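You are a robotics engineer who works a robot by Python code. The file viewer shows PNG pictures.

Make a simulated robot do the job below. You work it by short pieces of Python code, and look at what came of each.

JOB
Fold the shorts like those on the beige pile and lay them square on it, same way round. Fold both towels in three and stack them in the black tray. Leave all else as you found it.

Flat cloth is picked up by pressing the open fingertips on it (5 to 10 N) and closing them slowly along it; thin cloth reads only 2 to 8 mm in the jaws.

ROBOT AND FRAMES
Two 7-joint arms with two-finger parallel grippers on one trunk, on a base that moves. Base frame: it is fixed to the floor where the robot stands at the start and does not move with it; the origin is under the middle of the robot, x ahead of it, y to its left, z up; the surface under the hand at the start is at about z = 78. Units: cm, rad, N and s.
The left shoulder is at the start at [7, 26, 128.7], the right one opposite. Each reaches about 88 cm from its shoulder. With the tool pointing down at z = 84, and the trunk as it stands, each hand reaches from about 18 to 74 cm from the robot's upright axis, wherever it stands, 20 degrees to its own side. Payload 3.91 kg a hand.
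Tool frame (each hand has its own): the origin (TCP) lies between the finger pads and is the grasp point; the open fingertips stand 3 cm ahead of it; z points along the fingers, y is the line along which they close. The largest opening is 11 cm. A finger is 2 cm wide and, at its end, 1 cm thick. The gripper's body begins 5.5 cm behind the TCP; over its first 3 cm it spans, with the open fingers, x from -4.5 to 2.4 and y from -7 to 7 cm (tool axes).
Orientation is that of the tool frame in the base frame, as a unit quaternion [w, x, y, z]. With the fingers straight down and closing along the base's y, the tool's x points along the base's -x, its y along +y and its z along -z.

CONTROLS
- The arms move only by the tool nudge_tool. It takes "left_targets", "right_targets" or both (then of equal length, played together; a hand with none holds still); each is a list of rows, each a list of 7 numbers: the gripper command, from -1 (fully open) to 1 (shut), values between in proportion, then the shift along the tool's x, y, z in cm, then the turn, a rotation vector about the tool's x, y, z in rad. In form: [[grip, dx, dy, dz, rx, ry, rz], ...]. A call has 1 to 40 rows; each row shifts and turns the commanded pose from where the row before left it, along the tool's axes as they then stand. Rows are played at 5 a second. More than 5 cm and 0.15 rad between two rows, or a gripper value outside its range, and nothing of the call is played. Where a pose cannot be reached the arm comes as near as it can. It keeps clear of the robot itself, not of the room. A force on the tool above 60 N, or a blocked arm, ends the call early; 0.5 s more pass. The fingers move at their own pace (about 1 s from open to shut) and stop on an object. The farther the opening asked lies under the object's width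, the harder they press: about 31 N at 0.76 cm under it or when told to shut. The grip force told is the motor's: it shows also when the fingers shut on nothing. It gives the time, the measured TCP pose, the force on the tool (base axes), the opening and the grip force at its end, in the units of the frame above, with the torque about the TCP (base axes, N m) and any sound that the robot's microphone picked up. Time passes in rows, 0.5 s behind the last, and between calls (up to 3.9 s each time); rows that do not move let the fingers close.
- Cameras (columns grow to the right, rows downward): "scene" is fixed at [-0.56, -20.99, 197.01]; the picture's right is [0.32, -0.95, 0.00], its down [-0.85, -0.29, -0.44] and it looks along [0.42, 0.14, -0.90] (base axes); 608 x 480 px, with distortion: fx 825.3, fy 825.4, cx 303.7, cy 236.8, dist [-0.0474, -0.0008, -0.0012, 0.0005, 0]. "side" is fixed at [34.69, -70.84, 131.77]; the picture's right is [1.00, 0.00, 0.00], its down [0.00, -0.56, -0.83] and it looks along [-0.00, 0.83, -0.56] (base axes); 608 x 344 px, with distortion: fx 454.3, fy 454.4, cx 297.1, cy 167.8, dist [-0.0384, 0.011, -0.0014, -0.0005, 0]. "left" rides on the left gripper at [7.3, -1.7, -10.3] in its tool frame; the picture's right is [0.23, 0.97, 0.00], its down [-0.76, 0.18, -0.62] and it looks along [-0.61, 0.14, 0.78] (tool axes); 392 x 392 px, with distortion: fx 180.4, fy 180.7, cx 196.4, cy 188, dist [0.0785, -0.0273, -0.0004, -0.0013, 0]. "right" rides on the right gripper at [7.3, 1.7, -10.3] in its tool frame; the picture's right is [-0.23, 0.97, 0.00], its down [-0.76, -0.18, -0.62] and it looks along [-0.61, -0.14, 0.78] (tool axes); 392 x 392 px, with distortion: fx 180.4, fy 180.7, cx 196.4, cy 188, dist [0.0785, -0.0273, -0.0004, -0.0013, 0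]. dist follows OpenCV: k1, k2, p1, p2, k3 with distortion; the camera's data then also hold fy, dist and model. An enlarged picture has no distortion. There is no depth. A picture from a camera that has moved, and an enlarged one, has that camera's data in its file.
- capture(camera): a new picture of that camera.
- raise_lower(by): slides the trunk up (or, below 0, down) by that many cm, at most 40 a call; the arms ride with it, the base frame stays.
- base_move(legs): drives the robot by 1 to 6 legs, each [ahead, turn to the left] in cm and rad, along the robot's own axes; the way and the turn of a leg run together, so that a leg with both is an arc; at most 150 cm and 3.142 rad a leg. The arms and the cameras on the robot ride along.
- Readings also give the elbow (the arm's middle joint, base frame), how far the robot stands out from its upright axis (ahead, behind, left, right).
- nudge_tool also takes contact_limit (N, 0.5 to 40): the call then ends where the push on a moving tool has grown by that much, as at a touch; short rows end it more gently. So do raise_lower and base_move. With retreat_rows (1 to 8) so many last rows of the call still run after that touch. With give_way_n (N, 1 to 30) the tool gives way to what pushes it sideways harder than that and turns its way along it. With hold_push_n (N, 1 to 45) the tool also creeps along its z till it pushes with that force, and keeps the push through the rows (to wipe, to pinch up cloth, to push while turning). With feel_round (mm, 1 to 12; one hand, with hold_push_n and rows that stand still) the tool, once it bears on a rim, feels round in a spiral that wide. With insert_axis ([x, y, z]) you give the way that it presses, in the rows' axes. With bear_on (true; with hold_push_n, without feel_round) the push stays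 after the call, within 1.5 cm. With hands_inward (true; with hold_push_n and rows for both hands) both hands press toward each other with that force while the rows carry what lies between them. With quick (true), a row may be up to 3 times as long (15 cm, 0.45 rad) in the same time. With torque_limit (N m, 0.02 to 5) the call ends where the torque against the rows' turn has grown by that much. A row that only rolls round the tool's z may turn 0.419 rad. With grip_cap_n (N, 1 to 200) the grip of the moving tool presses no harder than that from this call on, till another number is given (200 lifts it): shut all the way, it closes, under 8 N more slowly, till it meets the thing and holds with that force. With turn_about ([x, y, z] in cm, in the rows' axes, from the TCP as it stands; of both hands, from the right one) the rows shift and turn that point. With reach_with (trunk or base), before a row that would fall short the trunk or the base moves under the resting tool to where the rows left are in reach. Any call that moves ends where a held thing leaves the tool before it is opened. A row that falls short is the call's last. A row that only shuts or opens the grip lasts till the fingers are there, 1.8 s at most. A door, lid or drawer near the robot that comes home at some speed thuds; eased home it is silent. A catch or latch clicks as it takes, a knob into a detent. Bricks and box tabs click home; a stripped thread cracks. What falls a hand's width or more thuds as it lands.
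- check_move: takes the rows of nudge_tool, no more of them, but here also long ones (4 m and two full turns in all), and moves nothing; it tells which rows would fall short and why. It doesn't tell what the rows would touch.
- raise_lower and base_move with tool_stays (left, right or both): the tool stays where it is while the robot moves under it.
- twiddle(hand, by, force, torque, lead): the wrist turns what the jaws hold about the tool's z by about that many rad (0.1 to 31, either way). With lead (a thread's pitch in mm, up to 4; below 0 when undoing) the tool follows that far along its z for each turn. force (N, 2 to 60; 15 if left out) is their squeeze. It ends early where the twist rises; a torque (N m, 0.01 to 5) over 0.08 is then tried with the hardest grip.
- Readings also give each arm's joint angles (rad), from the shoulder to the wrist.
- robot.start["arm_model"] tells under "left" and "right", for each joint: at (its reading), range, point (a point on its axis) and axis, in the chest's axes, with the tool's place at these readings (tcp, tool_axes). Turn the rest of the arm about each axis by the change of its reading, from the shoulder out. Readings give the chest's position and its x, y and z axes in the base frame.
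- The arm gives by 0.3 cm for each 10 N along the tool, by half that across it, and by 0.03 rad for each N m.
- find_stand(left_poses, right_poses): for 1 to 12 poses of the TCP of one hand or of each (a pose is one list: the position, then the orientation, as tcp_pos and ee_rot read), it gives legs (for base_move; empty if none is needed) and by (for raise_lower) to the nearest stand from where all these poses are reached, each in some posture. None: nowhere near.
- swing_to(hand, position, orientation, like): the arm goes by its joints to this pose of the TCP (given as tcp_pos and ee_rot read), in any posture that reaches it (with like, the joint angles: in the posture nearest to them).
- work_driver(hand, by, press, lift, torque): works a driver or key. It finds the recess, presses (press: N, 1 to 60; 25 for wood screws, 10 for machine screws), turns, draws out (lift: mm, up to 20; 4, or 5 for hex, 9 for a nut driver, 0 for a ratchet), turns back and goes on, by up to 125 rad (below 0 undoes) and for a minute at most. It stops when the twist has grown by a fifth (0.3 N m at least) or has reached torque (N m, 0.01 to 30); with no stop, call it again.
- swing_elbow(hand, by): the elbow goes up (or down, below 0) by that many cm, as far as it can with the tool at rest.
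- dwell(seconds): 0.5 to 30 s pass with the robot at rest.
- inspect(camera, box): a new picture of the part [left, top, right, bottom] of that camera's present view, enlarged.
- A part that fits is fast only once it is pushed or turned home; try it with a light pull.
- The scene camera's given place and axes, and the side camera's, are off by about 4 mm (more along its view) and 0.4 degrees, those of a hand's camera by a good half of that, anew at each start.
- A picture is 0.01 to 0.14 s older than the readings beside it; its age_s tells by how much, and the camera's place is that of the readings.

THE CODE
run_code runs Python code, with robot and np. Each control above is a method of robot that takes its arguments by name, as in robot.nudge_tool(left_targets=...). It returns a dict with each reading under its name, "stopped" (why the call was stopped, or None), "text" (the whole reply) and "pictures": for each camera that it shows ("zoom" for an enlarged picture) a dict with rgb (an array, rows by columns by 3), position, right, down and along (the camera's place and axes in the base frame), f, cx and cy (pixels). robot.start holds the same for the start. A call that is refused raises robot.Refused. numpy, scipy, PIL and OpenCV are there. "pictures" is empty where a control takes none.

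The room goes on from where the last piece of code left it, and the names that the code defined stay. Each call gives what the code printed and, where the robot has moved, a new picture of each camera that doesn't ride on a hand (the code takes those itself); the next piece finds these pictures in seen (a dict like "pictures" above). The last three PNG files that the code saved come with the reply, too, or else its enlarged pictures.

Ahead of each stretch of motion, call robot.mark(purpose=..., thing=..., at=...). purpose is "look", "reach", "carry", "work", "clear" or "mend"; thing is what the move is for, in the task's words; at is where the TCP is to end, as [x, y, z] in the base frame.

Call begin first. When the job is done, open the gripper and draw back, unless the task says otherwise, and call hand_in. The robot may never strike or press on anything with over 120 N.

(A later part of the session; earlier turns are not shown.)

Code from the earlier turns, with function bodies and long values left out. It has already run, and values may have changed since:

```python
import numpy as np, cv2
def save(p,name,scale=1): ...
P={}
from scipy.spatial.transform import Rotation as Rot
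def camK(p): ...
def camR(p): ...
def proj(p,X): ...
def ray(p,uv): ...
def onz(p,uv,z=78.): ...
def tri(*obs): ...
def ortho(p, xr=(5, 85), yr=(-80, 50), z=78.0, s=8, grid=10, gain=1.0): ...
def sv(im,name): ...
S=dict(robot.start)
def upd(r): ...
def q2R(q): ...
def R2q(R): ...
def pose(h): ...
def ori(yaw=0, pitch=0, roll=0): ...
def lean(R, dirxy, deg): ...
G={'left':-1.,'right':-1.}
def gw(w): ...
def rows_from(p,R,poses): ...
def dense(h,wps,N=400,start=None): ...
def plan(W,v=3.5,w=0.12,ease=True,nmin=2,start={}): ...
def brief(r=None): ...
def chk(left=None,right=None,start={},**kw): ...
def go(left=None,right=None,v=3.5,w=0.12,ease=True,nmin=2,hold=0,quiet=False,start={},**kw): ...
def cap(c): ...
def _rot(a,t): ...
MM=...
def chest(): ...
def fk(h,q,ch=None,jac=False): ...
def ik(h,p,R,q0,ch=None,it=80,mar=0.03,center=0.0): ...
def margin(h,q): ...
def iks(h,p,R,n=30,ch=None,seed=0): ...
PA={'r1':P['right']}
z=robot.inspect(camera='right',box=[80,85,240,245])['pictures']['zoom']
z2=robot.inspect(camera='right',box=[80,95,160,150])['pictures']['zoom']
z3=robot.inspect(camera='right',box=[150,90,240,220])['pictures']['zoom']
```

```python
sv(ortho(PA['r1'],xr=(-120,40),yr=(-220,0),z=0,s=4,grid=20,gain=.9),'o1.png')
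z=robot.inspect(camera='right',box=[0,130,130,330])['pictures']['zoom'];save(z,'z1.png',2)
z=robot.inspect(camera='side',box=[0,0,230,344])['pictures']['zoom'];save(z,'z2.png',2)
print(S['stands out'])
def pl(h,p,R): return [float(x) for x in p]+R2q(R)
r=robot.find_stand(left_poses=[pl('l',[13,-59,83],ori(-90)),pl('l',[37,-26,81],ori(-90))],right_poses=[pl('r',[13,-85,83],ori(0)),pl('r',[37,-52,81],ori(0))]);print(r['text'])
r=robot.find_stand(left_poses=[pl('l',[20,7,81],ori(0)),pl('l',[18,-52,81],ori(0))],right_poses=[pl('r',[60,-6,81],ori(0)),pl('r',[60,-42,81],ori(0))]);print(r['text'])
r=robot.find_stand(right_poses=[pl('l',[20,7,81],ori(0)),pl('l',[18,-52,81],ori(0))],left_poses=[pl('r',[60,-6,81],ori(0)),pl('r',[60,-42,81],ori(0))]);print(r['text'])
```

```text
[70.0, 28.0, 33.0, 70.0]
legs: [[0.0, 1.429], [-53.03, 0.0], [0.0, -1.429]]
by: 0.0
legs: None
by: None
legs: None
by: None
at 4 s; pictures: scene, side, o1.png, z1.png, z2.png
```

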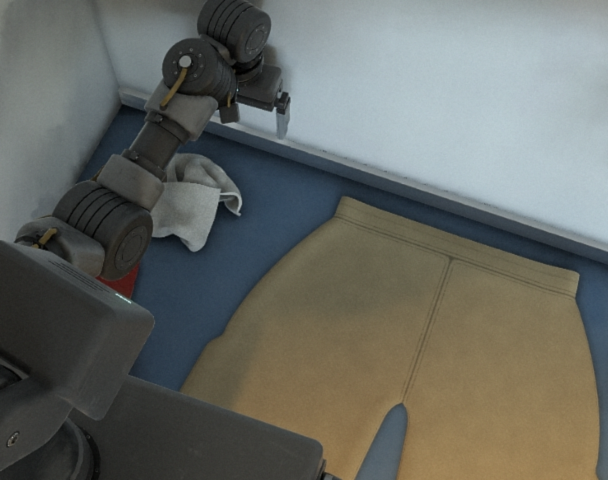

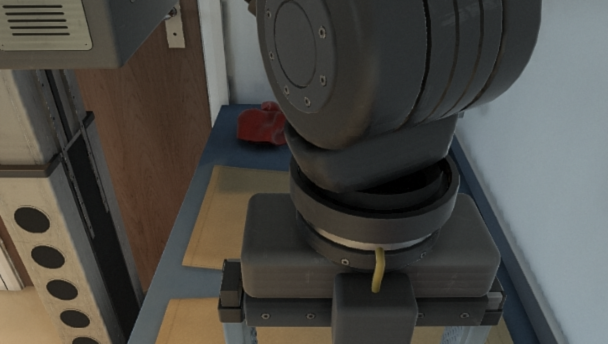

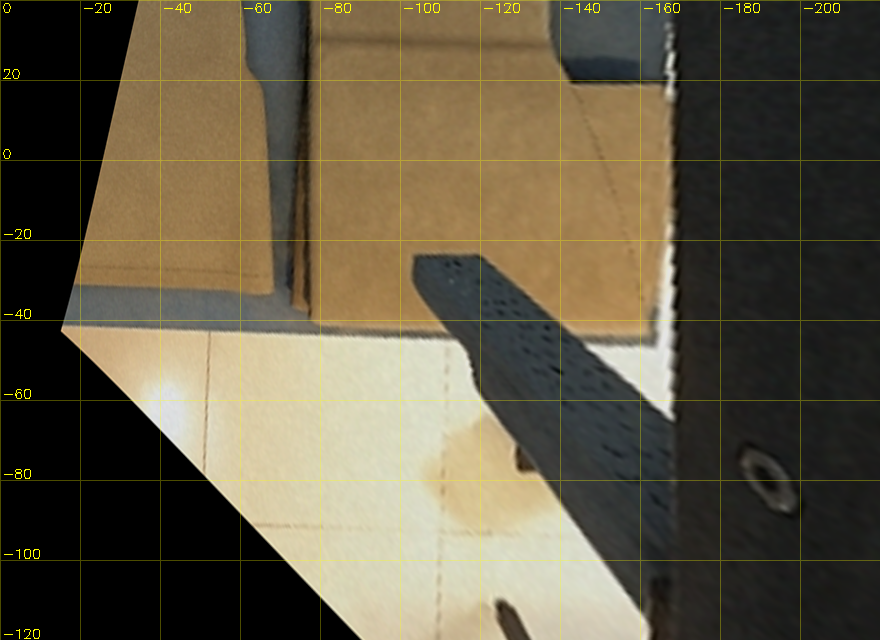

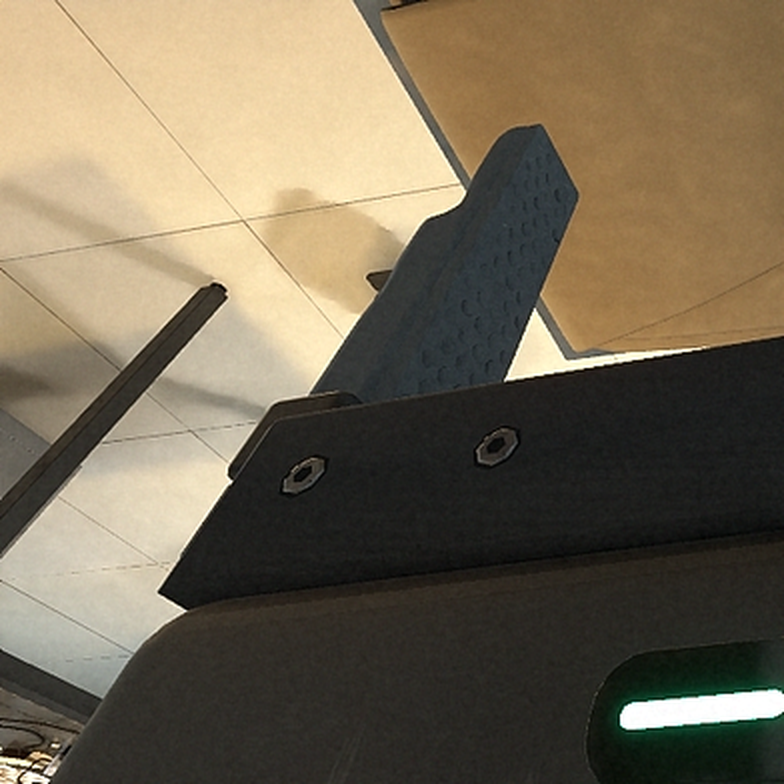

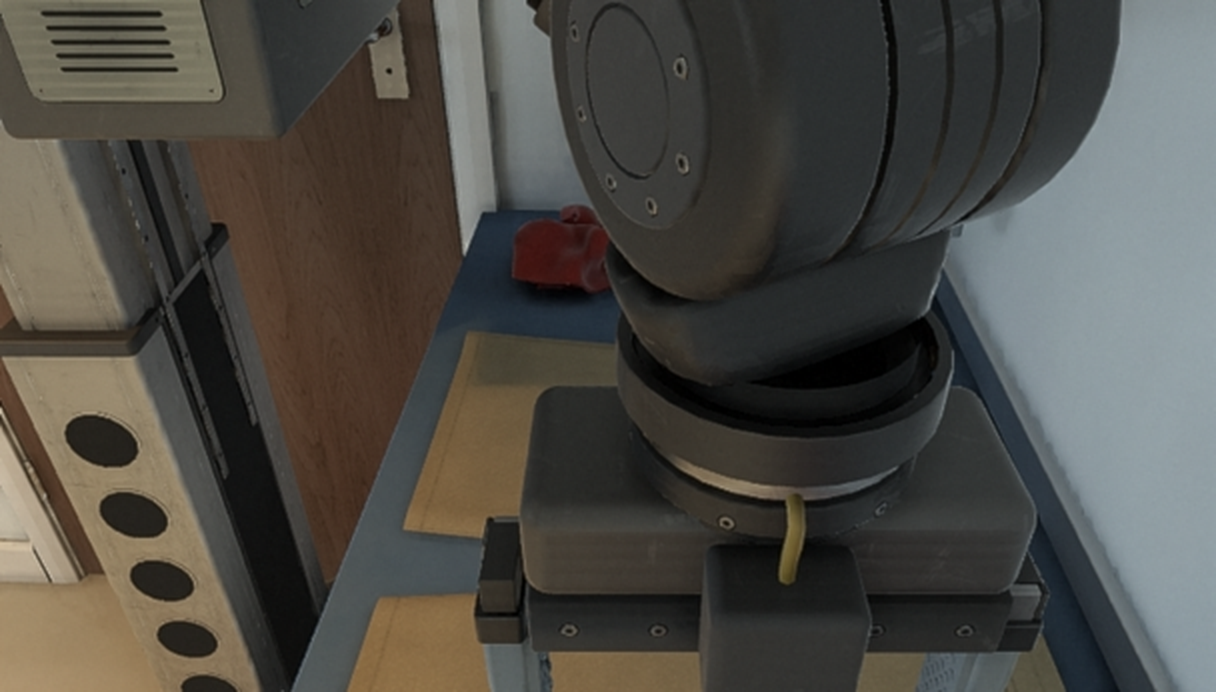

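```python
sc=PA['scene0'];sd=robot.start['pictures']['side']
zs=robot.inspect(camera='scene',box=[320,180,608,480])['pictures']['zoom'];save(zs,'z1.png',1.5);PA['zs']=zs;print(zs['rgb'].shape)
for n,a,b in [('waistL',(343,196),(461,206)),('crotch',(403,403),(299,285.5)),('seam top',(451,258),(464,288.5)),('notchL',(222,334),(303,176)),('tablecorner',(122,105),(433,107))]:
    print(n,tri((sc,a),(sd,b)),onz(sc,[a]),onz(sd,[b]))
print('floor line',onz(sd,[(5,286),(35,287),(140,290)],0))
print('table edge',onz(sd,[(221,105),(128,343)]), onz(PA['r1'],[(3,0),(80,137)]))
sv(ortho(sc,xr=(15,75),yr=(-60,40),s=12,gain=1.4,grid=5),'o1.png')
```

```text
(480, 608, 3)
waistL (array([64.32, -5.7 , 79.12]), [0.49, 0.49]) [[64.36 -5.58 78.  ]] [[65.53 -4.03 78.  ]]
crotch (array([ 34.42, -24.32,  78.74]), [0.49, 0.49]) [[ 34.14 -24.49  78.  ]] [[ 34.88 -23.41  78.  ]]
seam top (array([ 59.1 , -25.22,  79.11]), [0.41, 0.41]) [[ 59.2  -25.27  78.  ]] [[ 60.08 -24.09  78.  ]]
notchL (array([35.49,  4.41, 78.87]), [0.24, 0.24]) [[35.5   4.53 78.  ]] [[35.73  5.82 78.  ]]
tablecorner (array([69.64, 36.57, 78.31]), [0.53, 0.53]) [[69.2  36.62 78.  ]] [[70.48 37.7  78.  ]]
floor line [[-76.08  43.99   0.  ]
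 [-64.34  43.7    0.  ]
 [-24.1   42.81   0.  ]]
table edge [[ 14.16  38.68  78.  ]
 [ 11.69 -33.71  78.  ]] [[ 12.24 -36.85  78.  ]
 [ 10.15 -58.57  78.  ]]
at 4 s; pictures: z1.png, o1.png
```

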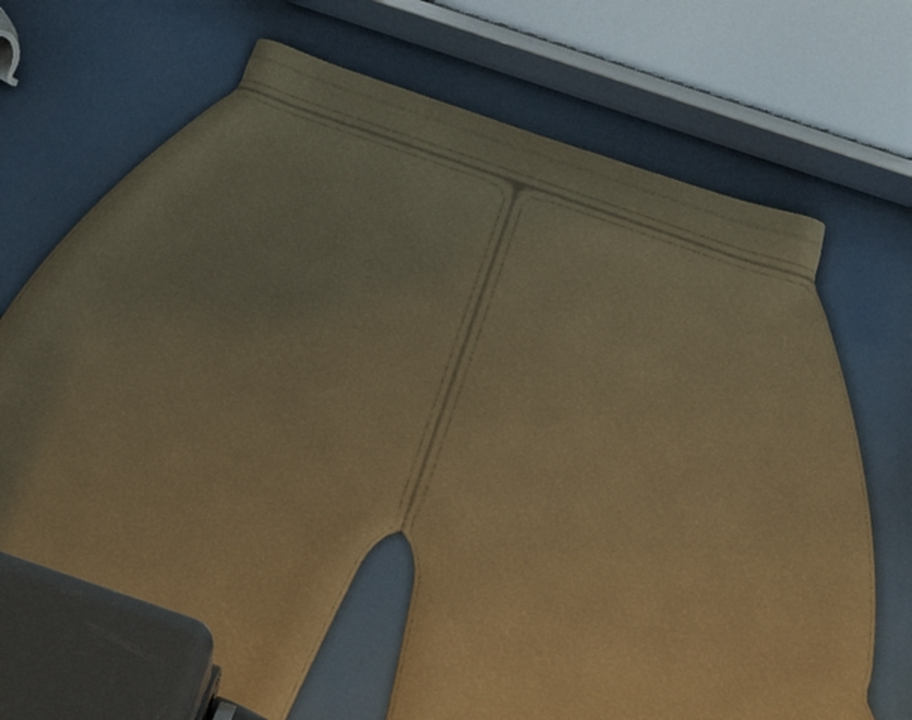

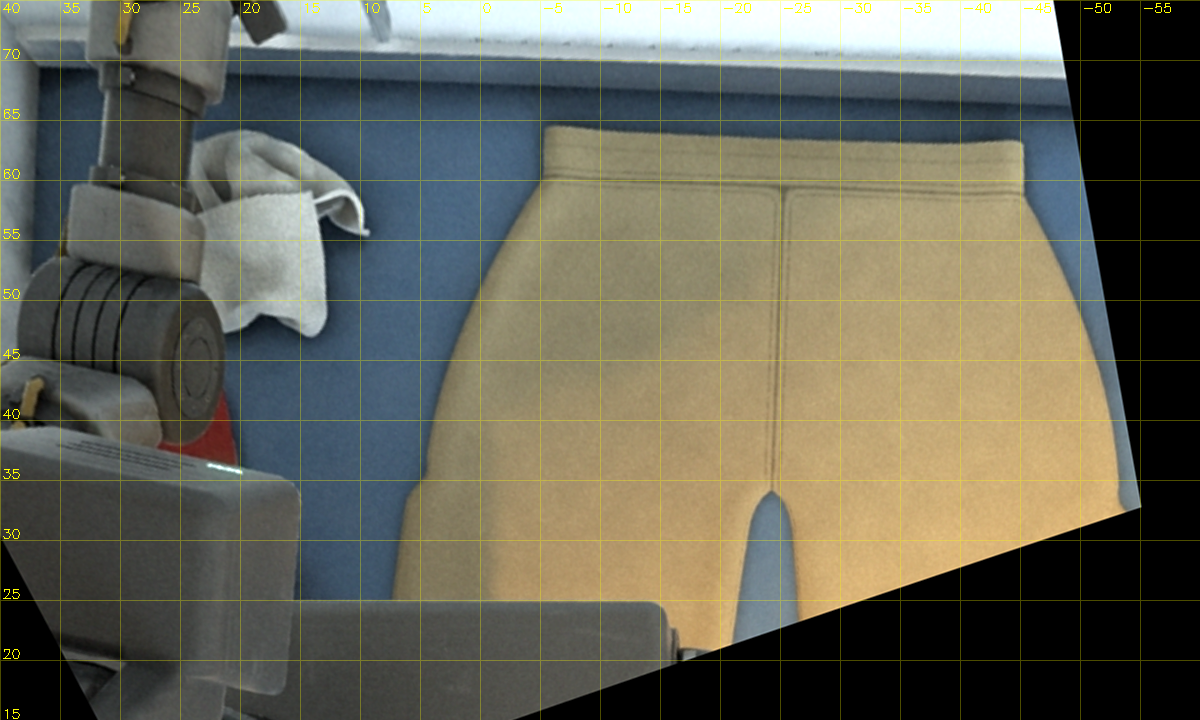

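```python
import time
def stand(x,y,hd,z): return np.array([x-0.42*np.cos(np.radians(hd)),y-0.42*np.sin(np.radians(hd)),z]),Rot.from_euler('z',hd,degrees=True).as_matrix()
def selfclear(h,q,ch):
    p,T,pts=fk(h,q,ch);c,C=ch
    segs=[(pts[3],pts[4],5),(pts[4],pts[5],5),(pts[5],p-T[:,2]*6,6),((pts[1]+pts[3])/2,pts[3],5.5)]
    m=99;low=999
    for a,b,r in segs:
        X=np.linspace(a,b,6);L=(X-c)@C
        for lo,hi in (([-12,-18,-19],[12,18,10]),([-14,-7,-200],[2,7,0]),([-10,-10,10],[14,10,45])):
            d=np.linalg.norm(np.maximum(np.maximum(np.array(lo)-L,L-np.array(hi)),0),axis=1).min()-r;m=min(m,d)
    return m,min(pts[3][2],pts[4][2])
def best(h,p,Rs,ch,n=5):
    b=(9,None)
    for R in Rs:
        rng=np.random.default_rng(1);rg=MM[h]['rg']
        for i in range(n):
            q,e,pts=ik(h,p,R,rng.uniform(rg[:,0],rg[:,1])*.7+np.array([.2,0,0,.4,0,-.3,0]),ch,it=40)
            if e<.2:
                m,lo=selfclear(h,q,ch)
                if m>0 and lo>87: return 0,q
                e=max(-m,87-lo)
            if e<b[0]: b=(e,q)
    return b
t0=time.time()
WP,WQ,HP,HQ=[58,-5.5,81],[57,-44.3,82],[22,6,81],[20.2,-53.5,82]
for hd in(-15,0,15):
  for y0 in(-15,-22,-29):
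    for z in (118,128):
      ch=stand(1,y0,hd,z);Rs=[ori(0),ori(0,15)]
      a=[best('left',WP,Rs,ch,3)[0],best('left',WQ,Rs,ch,3)[0],best('right',HP,Rs,ch,3)[0],best('right',HQ,Rs,ch,3)[0]]
      b=[best('right',WP,Rs,ch,3)[0],best('right',WQ,Rs,ch,3)[0],best('left',HP,Rs,ch,3)[0],best('left',HQ,Rs,ch,3)[0]]
      print(hd,y0,z,'Lwaist',np.round(a,1),'Rwaist',np.round(b,1))
print(time.time()-t0)
```

```text
-15 -15 118 Lwaist [0.  4.9 4.8 0.7] Rwaist [6.5 0.  8.8 9. ]
-15 -15 128 Lwaist [0.  3.8 2.4 0. ] Rwaist [6. 0. 0. 9.]
-15 -22 118 Lwaist [0.  0.  9.  2.4] Rwaist [9.  0.  7.8 5.9]
-15 -22 128 Lwaist [0.  0.  7.5 0. ] Rwaist [9. 0. 0. 4.]
-15 -29 118 Lwaist [0.  0.  9.  4.5] Rwaist [9.  0.  5.  3.9]
-15 -29 128 Lwaist [0.  0.  9.  1.9] Rwaist [9.  0.  0.  3.7]
0 -15 118 Lwaist [0.  9.  2.4 3.9] Rwaist [0.  0.  6.7 9. ]
0 -15 128 Lwaist [0.  9.  0.9 0. ] Rwaist [0 0 0 9]
0 -22 118 Lwaist [0.  6.4 7.4 6.1] Rwaist [3.2 0.  5.2 9. ]
0 -22 128 Lwaist [0.  6.6 4.7 0. ] Rwaist [2.9 0.  0.  7.4]
0 -29 118 Lwaist [0.  1.8 9.  7.3] Rwaist [7.7 0.  3.7 4.6]
0 -29 128 Lwaist [0.  1.9 9.  0. ] Rwaist [7.1 0.  0.  2.4]
15 -15 118 Lwaist [0.  9.  4.  4.3] Rwaist [0.  0.  5.1 9. ]
15 -15 128 Lwaist [0.  9.  2.5 0. ] Rwaist [0 0 0 9]
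15 -22 118 Lwaist [0.  9.  2.9 7.7] Rwaist [0.  0.  2.5 9. ]
15 -22 128 Lwaist [0.  9.  1.3 0. ] Rwaist [0.  0.  0.3 9. ]
15 -29 118 Lwaist [0.  9.  7.6 9. ] Rwaist [0. 0. 0. 8.]
15 -29 128 Lwaist [0.  8.5 6.2 1.1] Rwaist [0.  0.  0.  4.8]
5.041995048522949
at 4 s; pictures: none, as the robot has not moved
```

```python
def foldpt(A,B,s,H): 
    p=np.array(A,float)*(1-s)+np.array(B,float)*s;p[2]+=H*np.sin(np.pi*s)**.8;return p
t0=time.time()
for name,(x0,y0),hs,wh,hh in [('A',(0.4,0),range(0,-71,-10),'left','right'),('C',(0.4,-34),range(40,-41,-10),'right','left'),('C2',(0.4,-30),range(40,-41,-10),'left','right')]:
  for z in (128,135):
    print(name,z,list(hs))
    for s in (0,.2,.35,.5,.7,1):
        line=''
        for hd in hs:
            ch=stand(x0,y0,hd,z)
            a=best(wh,foldpt(WP,WQ,s,11),[ori(0),ori(0,15)],ch,3)[0];b=best(hh,foldpt(HP,HQ,s,14),[ori(0),ori(0,-15)],ch,3)[0]
            line+=' %d/%d'%(np.ceil(a),np.ceil(b))
        print('  ',s,line)
print(time.time()-t0)
```

```text
A 128 [0, -10, -20, -30, -40, -50, -60, -70]
   0  0/1 0/3 0/3 0/2 0/2 1/3 1/1 1/2
   0.2  1/5 0/6 0/6 0/5 3/3 4/5 5/5 5/5
   0.35  6/9 0/8 0/7 0/4 3/2 5/1 6/2 6/5
   0.5  9/7 5/5 0/5 0/2 0/0 5/0 6/0 7/1
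   0.7  9/3 9/0 4/0 0/0 0/0 0/0 4/0 6/0
   1  9/0 9/0 9/0 9/0 4/0 0/0 0/0 0/0
A 135 [0, -10, -20, -30, -40, -50, -60, -70]
   0  0/2 0/1 0/2 0/4 0/2 0/3 0/4 0/1
   0.2  1/2 0/3 0/3 0/2 0/2 2/1 2/1 2/4
   0.35  5/7 0/3 0/4 0/3 0/0 3/0 4/2 4/3
   0.5  9/5 4/4 0/3 0/1 0/0 2/0 4/0 5/0
   0.7  9/0 9/0 4/0 0/0 0/0 0/0 2/0 3/0
   1  9/0 9/0 9/0 9/0 7/0 3/0 0/0 0/0
C 128 [40, 30, 20, 10, 0, -10, -20, -30, -40]
   0  0/0 0/0 2/0 9/0 9/0 9/0 9/0 9/0 9/0
   0.2  0/0 0/0 0/2 0/3 7/3 9/4 9/5 9/6 9/5
   0.35  4/1 0/3 0/6 0/7 2/8 9/8 9/9 9/9 9/9
   0.5  5/3 3/6 0/8 0/8 0/9 4/9 9/9 9/9 9/9
   0.7  4/7 3/7 1/8 0/8 0/7 0/7 5/6 9/7 9/8
   1  0/5 0/5 0/4 0/2 0/3 0/1 0/1 4/1 8/1
C 135 [40, 30, 20, 10, 0, -10, -20, -30, -40]
   0  0/0 0/0 8/0 9/0 9/0 9/0 9/0 9/0 9/0
   0.2  0/0 0/0 0/0 1/1 7/2 9/1 9/0 9/0 9/0
   0.35  2/0 0/2 0/4 0/5 2/6 7/6 9/7 9/5 9/6
   0.5  2/2 1/4 0/5 0/4 0/4 4/4 8/5 9/6 9/8
   0.7  2/3 0/4 0/4 0/4 0/4 0/4 5/3 9/2 9/2
   1  0/5 0/4 0/3 0/2 0/3 0/2 0/4 5/3 9/2
C2 128 [40, 30, 20, 10, 0, -10, -20, -30, -40]
   0  7/3 0/4 0/7 0/9 0/9 0/9 0/9 0/9 0/9
   0.2  7/6 0/5 0/4 0/4 0/5 0/8 0/9 0/9 0/9
   0.35  9/7 3/8 0/8 0/7 0/7 0/6 0/6 1/6 1/7
   0.5  9/8 6/7 0/7 0/8 0/9 0/9 1/8 2/8 3/7
   0.7  9/9 9/9 6/8 0/7 0/7 0/7 1/7 3/6 4/4
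   1  9/0 9/1 9/2 7/3 1/3 0/2 0/1 0/0 1/0
C2 135 [40, 30, 20, 10, 0, -10, -20, -30, -40]
   0  7/0 2/4 0/7 0/9 0/9 0/9 0/9 0/9 0/9
   0.2  7/1 1/1 0/1 0/2 0/4 0/6 0/7 0/8 0/9
   0.35  9/4 5/4 0/4 0/4 0/3 0/2 0/2 0/4 0/5
   0.5  9/3 6/4 0/5 0/5 0/5 0/5 0/4 0/4 1/4
   0.7  9/4 9/3 5/2 0/3 0/3 0/4 0/4 0/4 2/3
   1  9/0 9/0 9/0 9/0 4/0 0/0 0/0 0/0 0/0
21.78053116798401
at 4 s; pictures: none, as the robot has not moved
```

```python
HP,HQ=[21,6.2,81],[19.2,-53.6,82]
for name,(x0,y0),hs,wh,hh in [('A-6',(-6,0),range(0,-81,-10),'left','right'),('A-10',(-10,0),range(0,-81,-10),'left','right')]:
  for z in (124,130):
    print(name,z,list(hs))
    for s in (0,.2,.3,.4,.5,.7,1):
        line=''
        for hd in hs:
            ch=stand(x0,y0,hd,z)
            a=best(wh,foldpt(WP,WQ,s,11),[ori(0),ori(0,15)],ch,4)[0];b=best(hh,foldpt(HP,HQ,s,14),[ori(0),ori(0,-15)],ch,4)[0]
            line+=' %d/%d'%(np.ceil(a),np.ceil(b))
        print('  ',s,line)
```

```text
A-6 124 [0, -10, -20, -30, -40, -50, -60, -70, -80]
   0  0/4 0/2 0/1 0/1 0/2 0/4 0/5 0/6 0/6
   0.2  4/8 0/8 0/5 0/3 0/4 0/6 0/6 0/6 0/7
   0.3  7/9 0/8 0/5 0/3 0/0 0/2 0/5 0/7 0/8
   0.4  9/8 4/7 0/5 0/2 0/0 0/0 0/2 0/6 0/8
   0.5  9/6 4/5 0/3 0/1 0/0 0/0 0/0 0/3 0/7
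   0.7  9/1 9/0 7/0 0/0 0/0 0/0 0/0 0/0 0/4
   1  9/0 9/0 9/0 9/0 5/0 1/0 0/0 0/0 0/9
A-6 130 [0, -10, -20, -30, -40, -50, -60, -70, -80]
   0  0/1 0/1 0/2 0/3 0/2 0/3 0/4 0/5 0/5
   0.2  4/5 0/5 0/4 0/2 0/3 0/3 0/3 0/4 0/5
   0.3  7/6 0/6 0/4 0/2 0/0 0/2 0/5 0/4 0/5
   0.4  8/7 3/5 0/3 0/1 0/0 0/0 0/2 0/5 0/6
   0.5  9/5 6/4 0/2 0/0 0/0 0/0 0/0 0/3 0/5
   0.7  9/0 9/0 6/0 0/0 0/0 0/0 0/0 0/0 0/4
   1  9/0 9/0 9/0 9/0 7/0 3/0 0/0 0/0 0/9
A-10 124 [0, -10, -20, -30, -40, -50, -60, -70, -80]
   0  1/3 0/2 0/1 0/2 0/4 0/6 0/8 0/8 0/9
   0.2  5/8 0/6 0/3 0/1 0/3 0/6 0/7 0/8 0/9
   0.3  9/8 0/6 0/3 0/1 0/1 0/3 0/7 0/8 0/9
   0.4  9/7 5/5 0/3 0/0 0/0 0/0 0/4 0/7 0/9
   0.5  9/5 9/3 0/1 0/0 0/0 0/0 0/1 0/5 0/9
   0.7  9/0 9/0 7/0 1/0 0/0 0/0 0/0 0/2 0/6
   1  9/0 9/0 9/0 9/0 7/0 3/0 0/0 0/4 0/8
A-10 130 [0, -10, -20, -30, -40, -50, -60, -70, -80]
   0  5/1 0/0 0/2 0/2 0/4 0/5 0/7 0/8 0/8
   0.2  7/5 0/4 0/2 0/1 0/3 0/2 0/5 0/7 0/8
   0.3  8/6 2/4 0/2 0/0 0/0 0/3 0/4 0/6 0/8
   0.4  9/5 5/4 0/2 0/0 0/0 0/0 0/4 0/5 0/8
   0.5  9/4 7/2 1/0 0/0 0/0 0/0 0/1 0/5 0/8
   0.7  9/0 9/0 9/0 2/0 0/0 0/0 0/0 0/2 0/6
   1  9/0 9/0 9/0 9/0 9/0 5/0 1/0 0/5 0/9
at 4 s; pictures: none, as the robot has not moved
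```

```python
t0=time.time()
def fs(h,p,R):
    r=robot.find_stand(**{h+'_poses':[pl(h,p,R)]})
    return ('ok%+d'%r['by'] if r['by'] else 'ok') if r['legs']==[] else '--'
for R,nm in((ori(0),'vert'),(ori(0,-20),'p-20')):
  for z in(81,92):
    print(nm,z)
    for x in(21,27,33):
        print(x,[fs('right',[x,y,z],R) for y in(20,13,6,0,-8,-16)])
print(time.time()-t0)
```

```text
vert 81
21 ['--', '--', 'ok', 'ok', 'ok', 'ok']
27 ['--', '--', 'ok', 'ok', 'ok', 'ok']
33 ['--', '--', 'ok', 'ok', 'ok', 'ok']
vert 92
21 ['--', '--', 'ok+10', 'ok', 'ok', 'ok+10']
27 ['--', '--', 'ok', 'ok', 'ok', 'ok']
33 ['--', '--', 'ok', 'ok', 'ok', 'ok']
p-20 81
21 ['--', '--', 'ok', 'ok', 'ok', 'ok']
27 ['--', '--', 'ok', 'ok', 'ok', 'ok']
33 ['--', '--', 'ok', 'ok', 'ok', 'ok']
p-20 92
21 ['--', '--', 'ok', 'ok', 'ok', 'ok']
27 ['--', '--', 'ok', 'ok', 'ok', 'ok']
33 ['--', '--', 'ok', 'ok', 'ok', 'ok']
13.655973672866821
at 4 s; pictures: scene, side
```

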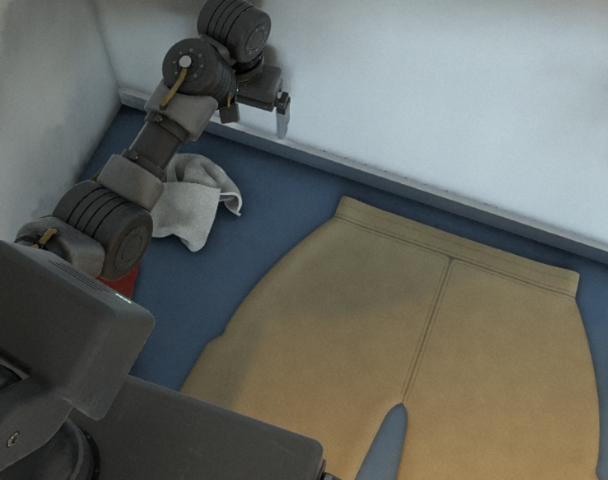

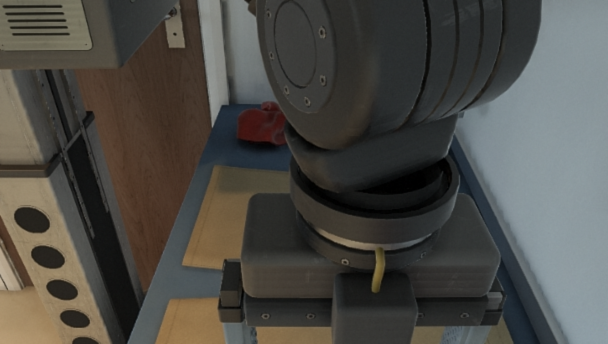

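```python
g5=gw(5.0)
L=[([61,2,92],ori(0),g5),([60,-6.5,87],ori(-2),g5)]
Rr=[([31,-18,98],ori(-150),g5),([21.5,5.5,87],ori(178),g5)]
r=chk(left=L,right=Rr)
r=chk(left=L+[([60,-6.5,81],ori(-2)),([60,-7,85],ori(-2)),([59,-10,88],ori(-2,5))],right=Rr+[([21.5,5.5,81],ori(178)),([22,-4,90],ori(178,10)),([22.5,-22,93],ori(178,18))])
```

```text
22 rows: left hand would fall short: row 13, 14, 15, 16, 17, 18, 19, 20, 21, 22 (row 13: the arm would meet the robot's body; short by 0.9 cm and 0.0 rad; the last pose is in reach with the trunk moved by -10.0 cm; with reach_with the robot looks for a place from which the rows are in reach)
right hand would fall short: row 9, 10, 11, 12, 13, 14, 15, 16, 17, 18, 19, 20, 21, 22 (row 9: joint 3, 4 at its end (1 is at the shoulder); short by 1.2 cm and 0.035 rad; another posture of the arm reaches the last pose; with reach_with the robot looks for a place from which the rows are in reach)
33 rows: left hand would fall short: row 13, 14, 15, 16, 17, 18, 19, 20, 21, 22, 23 (row 13: the arm would meet the robot's body; short by 0.4 cm and 0.0 rad; no clear posture reaches the last pose from here; it does with the base 10.0 cm ahead and 0.0 to the left; it does with the tool turned by [-0.262, 0.017, -0.017] rad about the base axes; with reach_with the robot looks for a place from which the rows are in reach)
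right hand would fall short: row 9, 10, 11, 12, 13, 14, 15, 16, 17, 18, 19, 20 (row 9: joint 3, 4 at its end (1 is at the shoulder); short by 1.9 cm and 0.052 rad; the last pose is in reach with the trunk moved by 5.0 cm; with reach_with the robot looks for a place from which the rows are in reach)
at 4 s; pictures: scene, side
```

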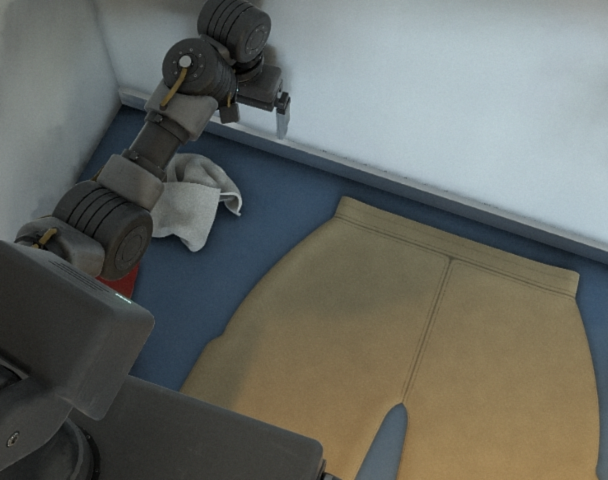

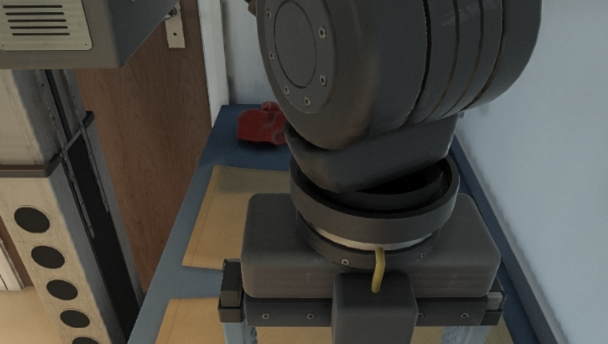

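```python
def show(h,p,R,ch=None,n=60,k=10):
    ch=ch or chest();print(h,p);seenq=[]
    for q,pts in iks(h,p,R,n,ch):
        if any(np.abs(q-s).max()<.3 for s in seenq):continue
        seenq.append(q);print('   ',q,'m %.2f'%margin(h,q),'elb',pts[3],'clr %.1f'%selfclear(h,q,ch)[0])
        if len(seenq)>=k:break
show('right',[21.5,5.5,81],ori(180));show('right',[22.5,-22,93],ori(180,18));show('right',[22.5,-22,93],ori(180,18),stand(.44,0,-50,128.6));show('right',[19.5,-52,81],ori(180),stand(.44,0,-50,128.6))
show('left',[60,-6.5,81],ori(0));show('left',[59,-44,81],ori(0,10),stand(.44,0,-50,128.6))
chk(left=L);chk(left=[([61,0,86],ori(0),g5),([60,-6.5,82],ori(-2),g5)]);chk(left=[([61,0,88],ori(0,8),g5),([60,-6.5,82],ori(-2,10),g5),([60,-7,88],ori(-2,15),g5)])
```

```text
right [21.5, 5.5, 81]
    [ 1.14 -0.35 -2.06  1.83 -1.35 -0.47  0.66] m 0.05 elb [ 37.81 -10.51 112.8 ] clr 4.9
    [ 0.17 -0.   -1.37  1.91  0.42 -1.98 -2.16] m 0.03 elb [ 13.84 -22.86  91.37] clr 0.9
    [-0.11 -0.13 -0.92  1.91 -0.42 -1.98 -1.84] m 0.03 elb [  4.94 -18.77  91.37] clr -1.1
right [22.5, -22, 93]
right [22.5, -22, 93]
    [ 1.6  -0.31 -1.99  1.74 -1.27  0.25 -0.42] m 0.09 elb [ 18.24 -39.57 128.48] clr 7.1
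right [19.5, -52, 81]
    [ 1.41  0.32 -2.11  1.43 -0.96 -0.07 -1.31] m 0.45 elb [  0.68 -55.37 121.17] clr 12.7
    [ 1.25  0.38 -1.78  1.38 -1.19 -0.23 -1.45] m 0.28 elb [ -1.84 -55.16 116.64] clr 12.7
    [ 0.36  0.   -0.3   1.51  0.36 -1.87  2.21] m 0.13 elb [ -4.32 -33.43  94.2 ] clr 2.6
    [ 0.34 -0.11  0.01  1.51 -0.38 -1.87  2.66] m 0.13 elb [ -2.07 -30.93  94.23] clr 1.0
    [ 0.41  0.05 -0.47  1.47  0.76 -1.9   1.96] m 0.11 elb [ -4.45 -35.59  94.96] clr 3.6
    [ 1.56  0.2  -2.47  1.48 -0.67  0.06 -1.13] m 0.09 elb [  4.51 -54.01 125.76] clr 11.9
    [ 1.08  0.39 -1.42  1.32 -1.4  -0.43 -1.58] m 0.06 elb [ -3.41 -53.7  111.91] clr 12.1
    [ 0.48  0.09 -0.64  1.39  1.13 -1.96  1.72] m 0.05 elb [ -3.92 -37.91  96.2 ] clr 4.6
    [ 0.39 -0.19  0.23  1.45 -0.86 -1.91  2.96] m 0.04 elb [  0.56 -30.53  95.25] clr 0.4
left [60, -6.5, 81]
left [59, -44, 81]
8 rows: left hand would fall short: row 5, 6, 7, 8 (row 5: the arm would meet the robot's body; short by 2.8 cm and 0.017 rad; the last pose is in reach with the trunk moved by -10.0 cm; with reach_with the robot looks for a place from which the rows are in reach)
9 rows: left hand would fall short: row 8, 9 (row 8: the arm would meet the robot's body; short by 0.4 cm and 0.0 rad; the last pose is in reach with the trunk moved by -15.0 cm; with reach_with the robot looks for a place from which the rows are in reach)
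11 rows: every row is in reach
at 4 s; pictures: scene, side
```

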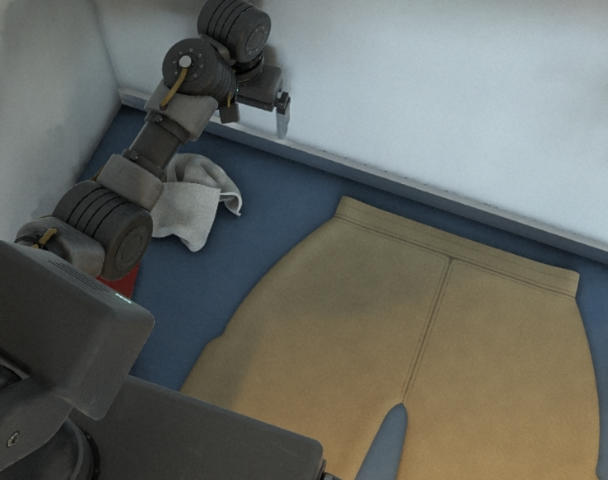

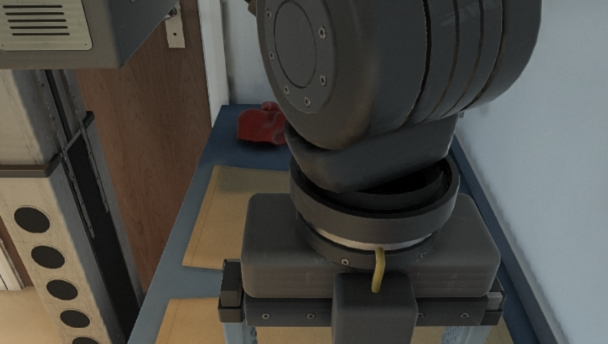

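```python
robot.mark(purpose='reach',thing='shorts, left leg hem corner',at=[21.5,5,87])
r=upd(robot.base_move(legs=[[-5,0]]));brief(r)
for path in ([([36,-35,103],ori(-115),-.6),([32,-12,97],ori(-155),g5),([21.5,5,87],ori(178),g5)],
             [([34,-30,98],ori(-125),-.6),([28,-8,93],ori(-160),g5),([21.5,5,87],ori(178),g5)]):
    chk(right=path+[([21.5,5,81],ori(178)),([22,2,86],ori(178,3)),([23,-11,89],ori(178,8))])
```

```text
left [60.19, 11.18, 94.73] z [-0.  0. -1.] y [0. 1. 0.] F [0.2, 0.1, -0.5] w 10.99 gf 0.0 elb [31.0, 18.4, 105.2] q [0.81, -0.192, -0.126, 1.127, -0.105, -1.955, 0.325]
right [33.33, -55.01, 107.82] z [-0.  0. -1.] y [ 1.  0. -0.] F [0.2, 0.1, -0.1] w 10.99 gf 0.0 elb [10.7, -62.2, 136.4] q [2.536, 1.312, -2.553, 1.934, -1.464, 0.188, -2.623]
t 5.7 chest [-4.66, -0.06, 128.56] base [-4.26, -0.38, 0.0]
29 rows: every row is in reach
29 rows: every row is in reach
at 6 s; pictures: scene, side
```

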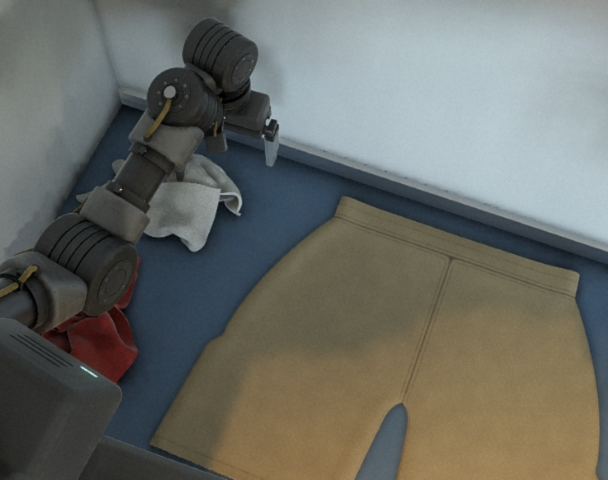

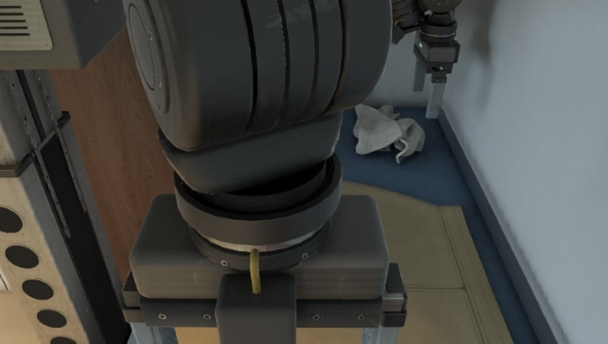

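```python
PA['r2']=cap('right');PA['l2']=cap('left');PA['scene1']=seen['scene']
PA['z1b']=robot.inspect(camera='right',box=[90,80,260,250])['pictures']['zoom'];save(PA['z1b'],'z1.png',2)
robot.mark(purpose='reach',thing='shorts, left leg hem corner',at=[21,4.8,86.5])
go(right=[([34,-30,98],ori(-125),-.6),([28,-8,93],ori(-160),g5),([21,4.8,86.5],ori(178),g5)])
PA['r3']=cap('right');save(P['right'],'r.png',2);sv(ortho(P['right'],xr=(8,36),yr=(-15,25),s=24,gain=1.2,grid=2),'o3.png')
```

```text
left [60.02, 11.22, 94.88] z [ 0.  0. -1.] y [0. 1. 0.] F [0.0, -0.1, 0.3] w 10.99 gf 0.2 elb [31.0, 18.4, 105.3] q [0.808, -0.192, -0.127, 1.126, -0.105, -1.953, 0.325]
right [20.89, 4.82, 86.57] z [-0. -0. -1.] y [-0.03 -1.    0.  ] F [0.1, -0.2, 0.0] w 5.0 gf 0.1 elb [36.1, -10.4, 122.3] q [1.431, -0.353, -2.079, 1.944, -1.187, -0.284, 0.738]
t 11.1 chest [-4.9, 0.0, 128.6] base [-4.26, -0.38, 0.0]
  > right joints allow a turn about the tool's z of: [2.269, -3.665]
at 11 s; pictures: scene, side, z1.png, r.png, o3.png
```

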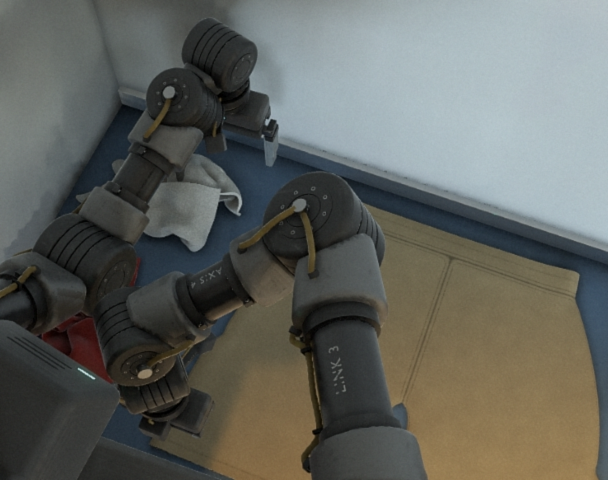

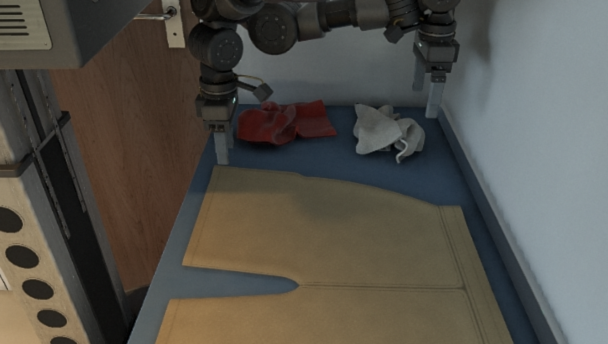

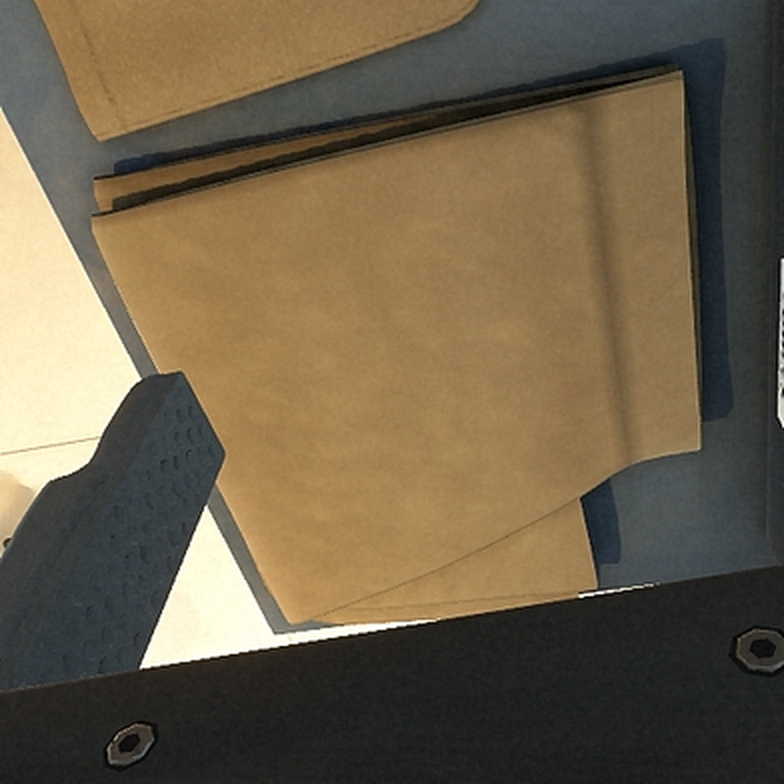

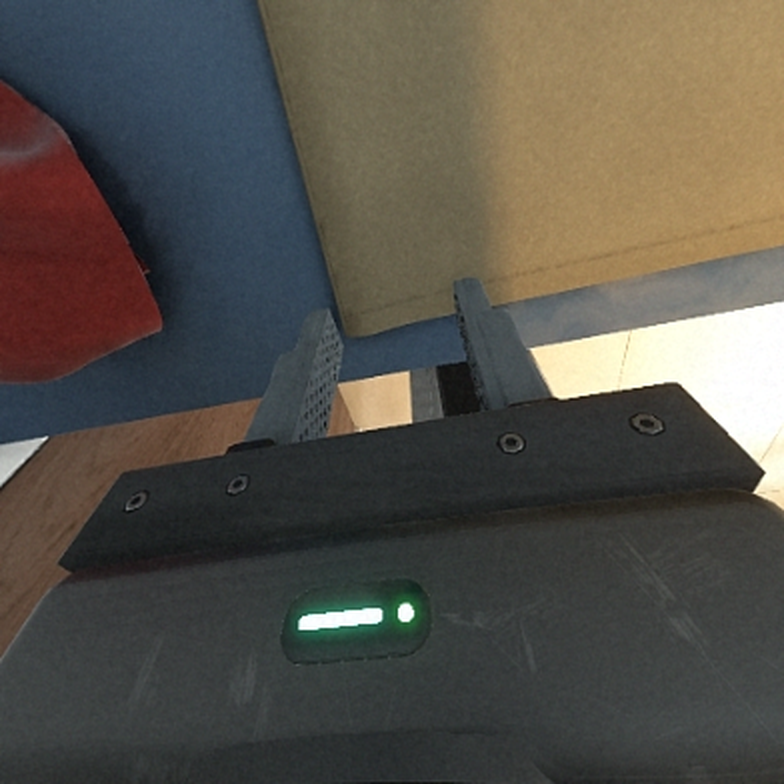

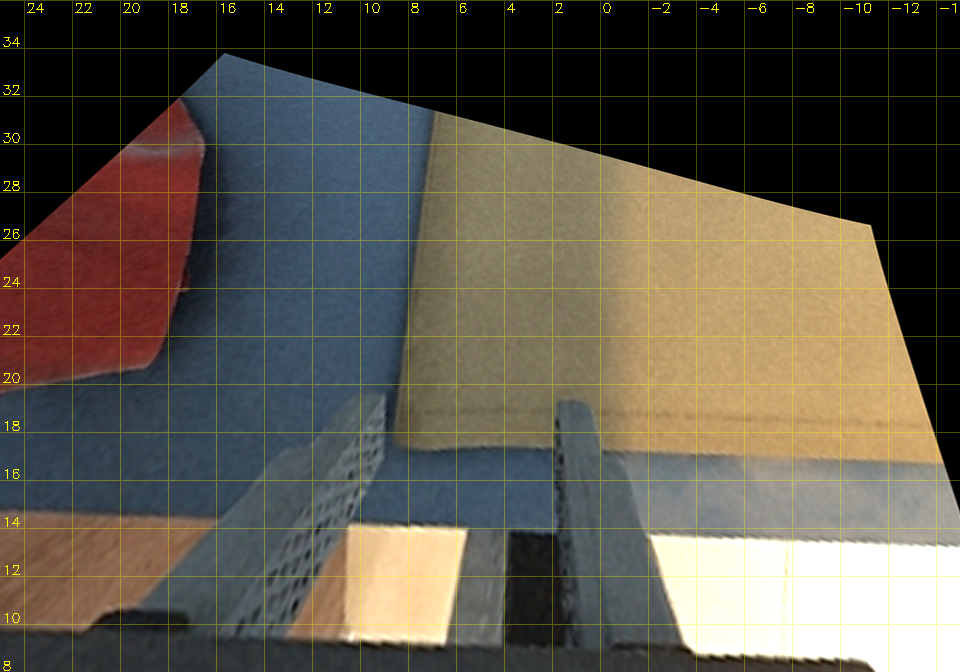

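```python
robot.mark(purpose='reach',thing='shorts, left leg hem corner',at=[21,4.6,81])
go(right=[([21,4.6,82.6],ori(176))],quiet=True)
r=upd(robot.nudge_tool(right_targets=[[g5,0,0,.35,0,0,0]]*8,contact_limit=3));brief(r)
def pinch(spec,force=7,n=10,pre=3):
    # spec: hand -> base-frame xy shift of the TCP while closing
    rows={}
    for h,sh in spec.items():
        p,R=pose(h);d=R.inv().apply([sh[0],sh[1],0])/n;g0=G[h]
        rows[h+'_targets']=[[g0,0,0,0,0,0,0]]*pre+[[float(g0+(1-g0)*(i+1)/n),float(d[0]),float(d[1]),float(d[2]),0,0,0] for i in range(n)]+[[1,0,0,0,0,0,0]]*2
    r=upd(robot.nudge_tool(hold_push_n=force,**rows))
    for h in spec: G[h]=1.
    brief(r);return r
robot.mark(purpose='work',thing='shorts, pinch the hem corner',at=[21,2.6,81])
pinch({'right':(0,-2.0)})
cap('right');save(P['right'],'r.png',2)
```

```text
STOPPED: stopped in row 6 (right hand): the force on the tool changed by as much as was asked; the commanded pose now lies on the row's line, as far along as the tool got
left [60.01, 11.26, 94.85] z [ 0.  0. -1.] y [0. 1. 0.] F [0.0, 0.1, 0.2] w 10.99 gf 0.0 elb [31.0, 18.4, 105.2] q [0.81, -0.192, -0.126, 1.127, -0.105, -1.955, 0.325]
right [21.05, 4.62, 81.26] z [ 0.  0. -1.] y [-0.07 -1.    0.  ] F [0.4, -0.7, 2.6] w 5.0 gf 0.4 elb [35.3, -11.8, 116.8] q [1.278, -0.314, -2.131, 1.817, -1.18, -0.382, 0.635]
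t 14.0 chest [-4.91, 0.03, 128.54] base [-4.26, -0.38, 0.0]
  > right joints allow a turn about the tool's z of: [2.443, -3.665]
  > stopped in row 6 (right hand): the force on the tool changed by as much as was asked; the commanded pose now lies on the row's line, as far along as the tool got
left [59.98, 11.24, 94.92] z [ 0.  0. -1.] y [0. 1. 0.] F [0.2, -0.2, 0.2] w 10.99 gf 0.1 elb [31.0, 18.4, 105.2] q [0.81, -0.192, -0.126, 1.127, -0.105, -1.955, 0.325]
right [20.97, 2.75, 81.24] z [-0.    0.01 -1.  ] y [-0.07 -1.   -0.01] F [-0.2, 1.0, 8.1] w 0.96 gf 28.6 elb [35.9, -13.4, 116.7] q [1.279, -0.269, -2.14, 1.874, -1.173, -0.415, 0.639]
t 17.2 chest [-4.97, 0.02, 128.56] base [-4.26, -0.38, 0.0]
  > right joints allow a turn about the tool's z of: [2.443, -3.665]
at 17 s; pictures: scene, side, r.png
```

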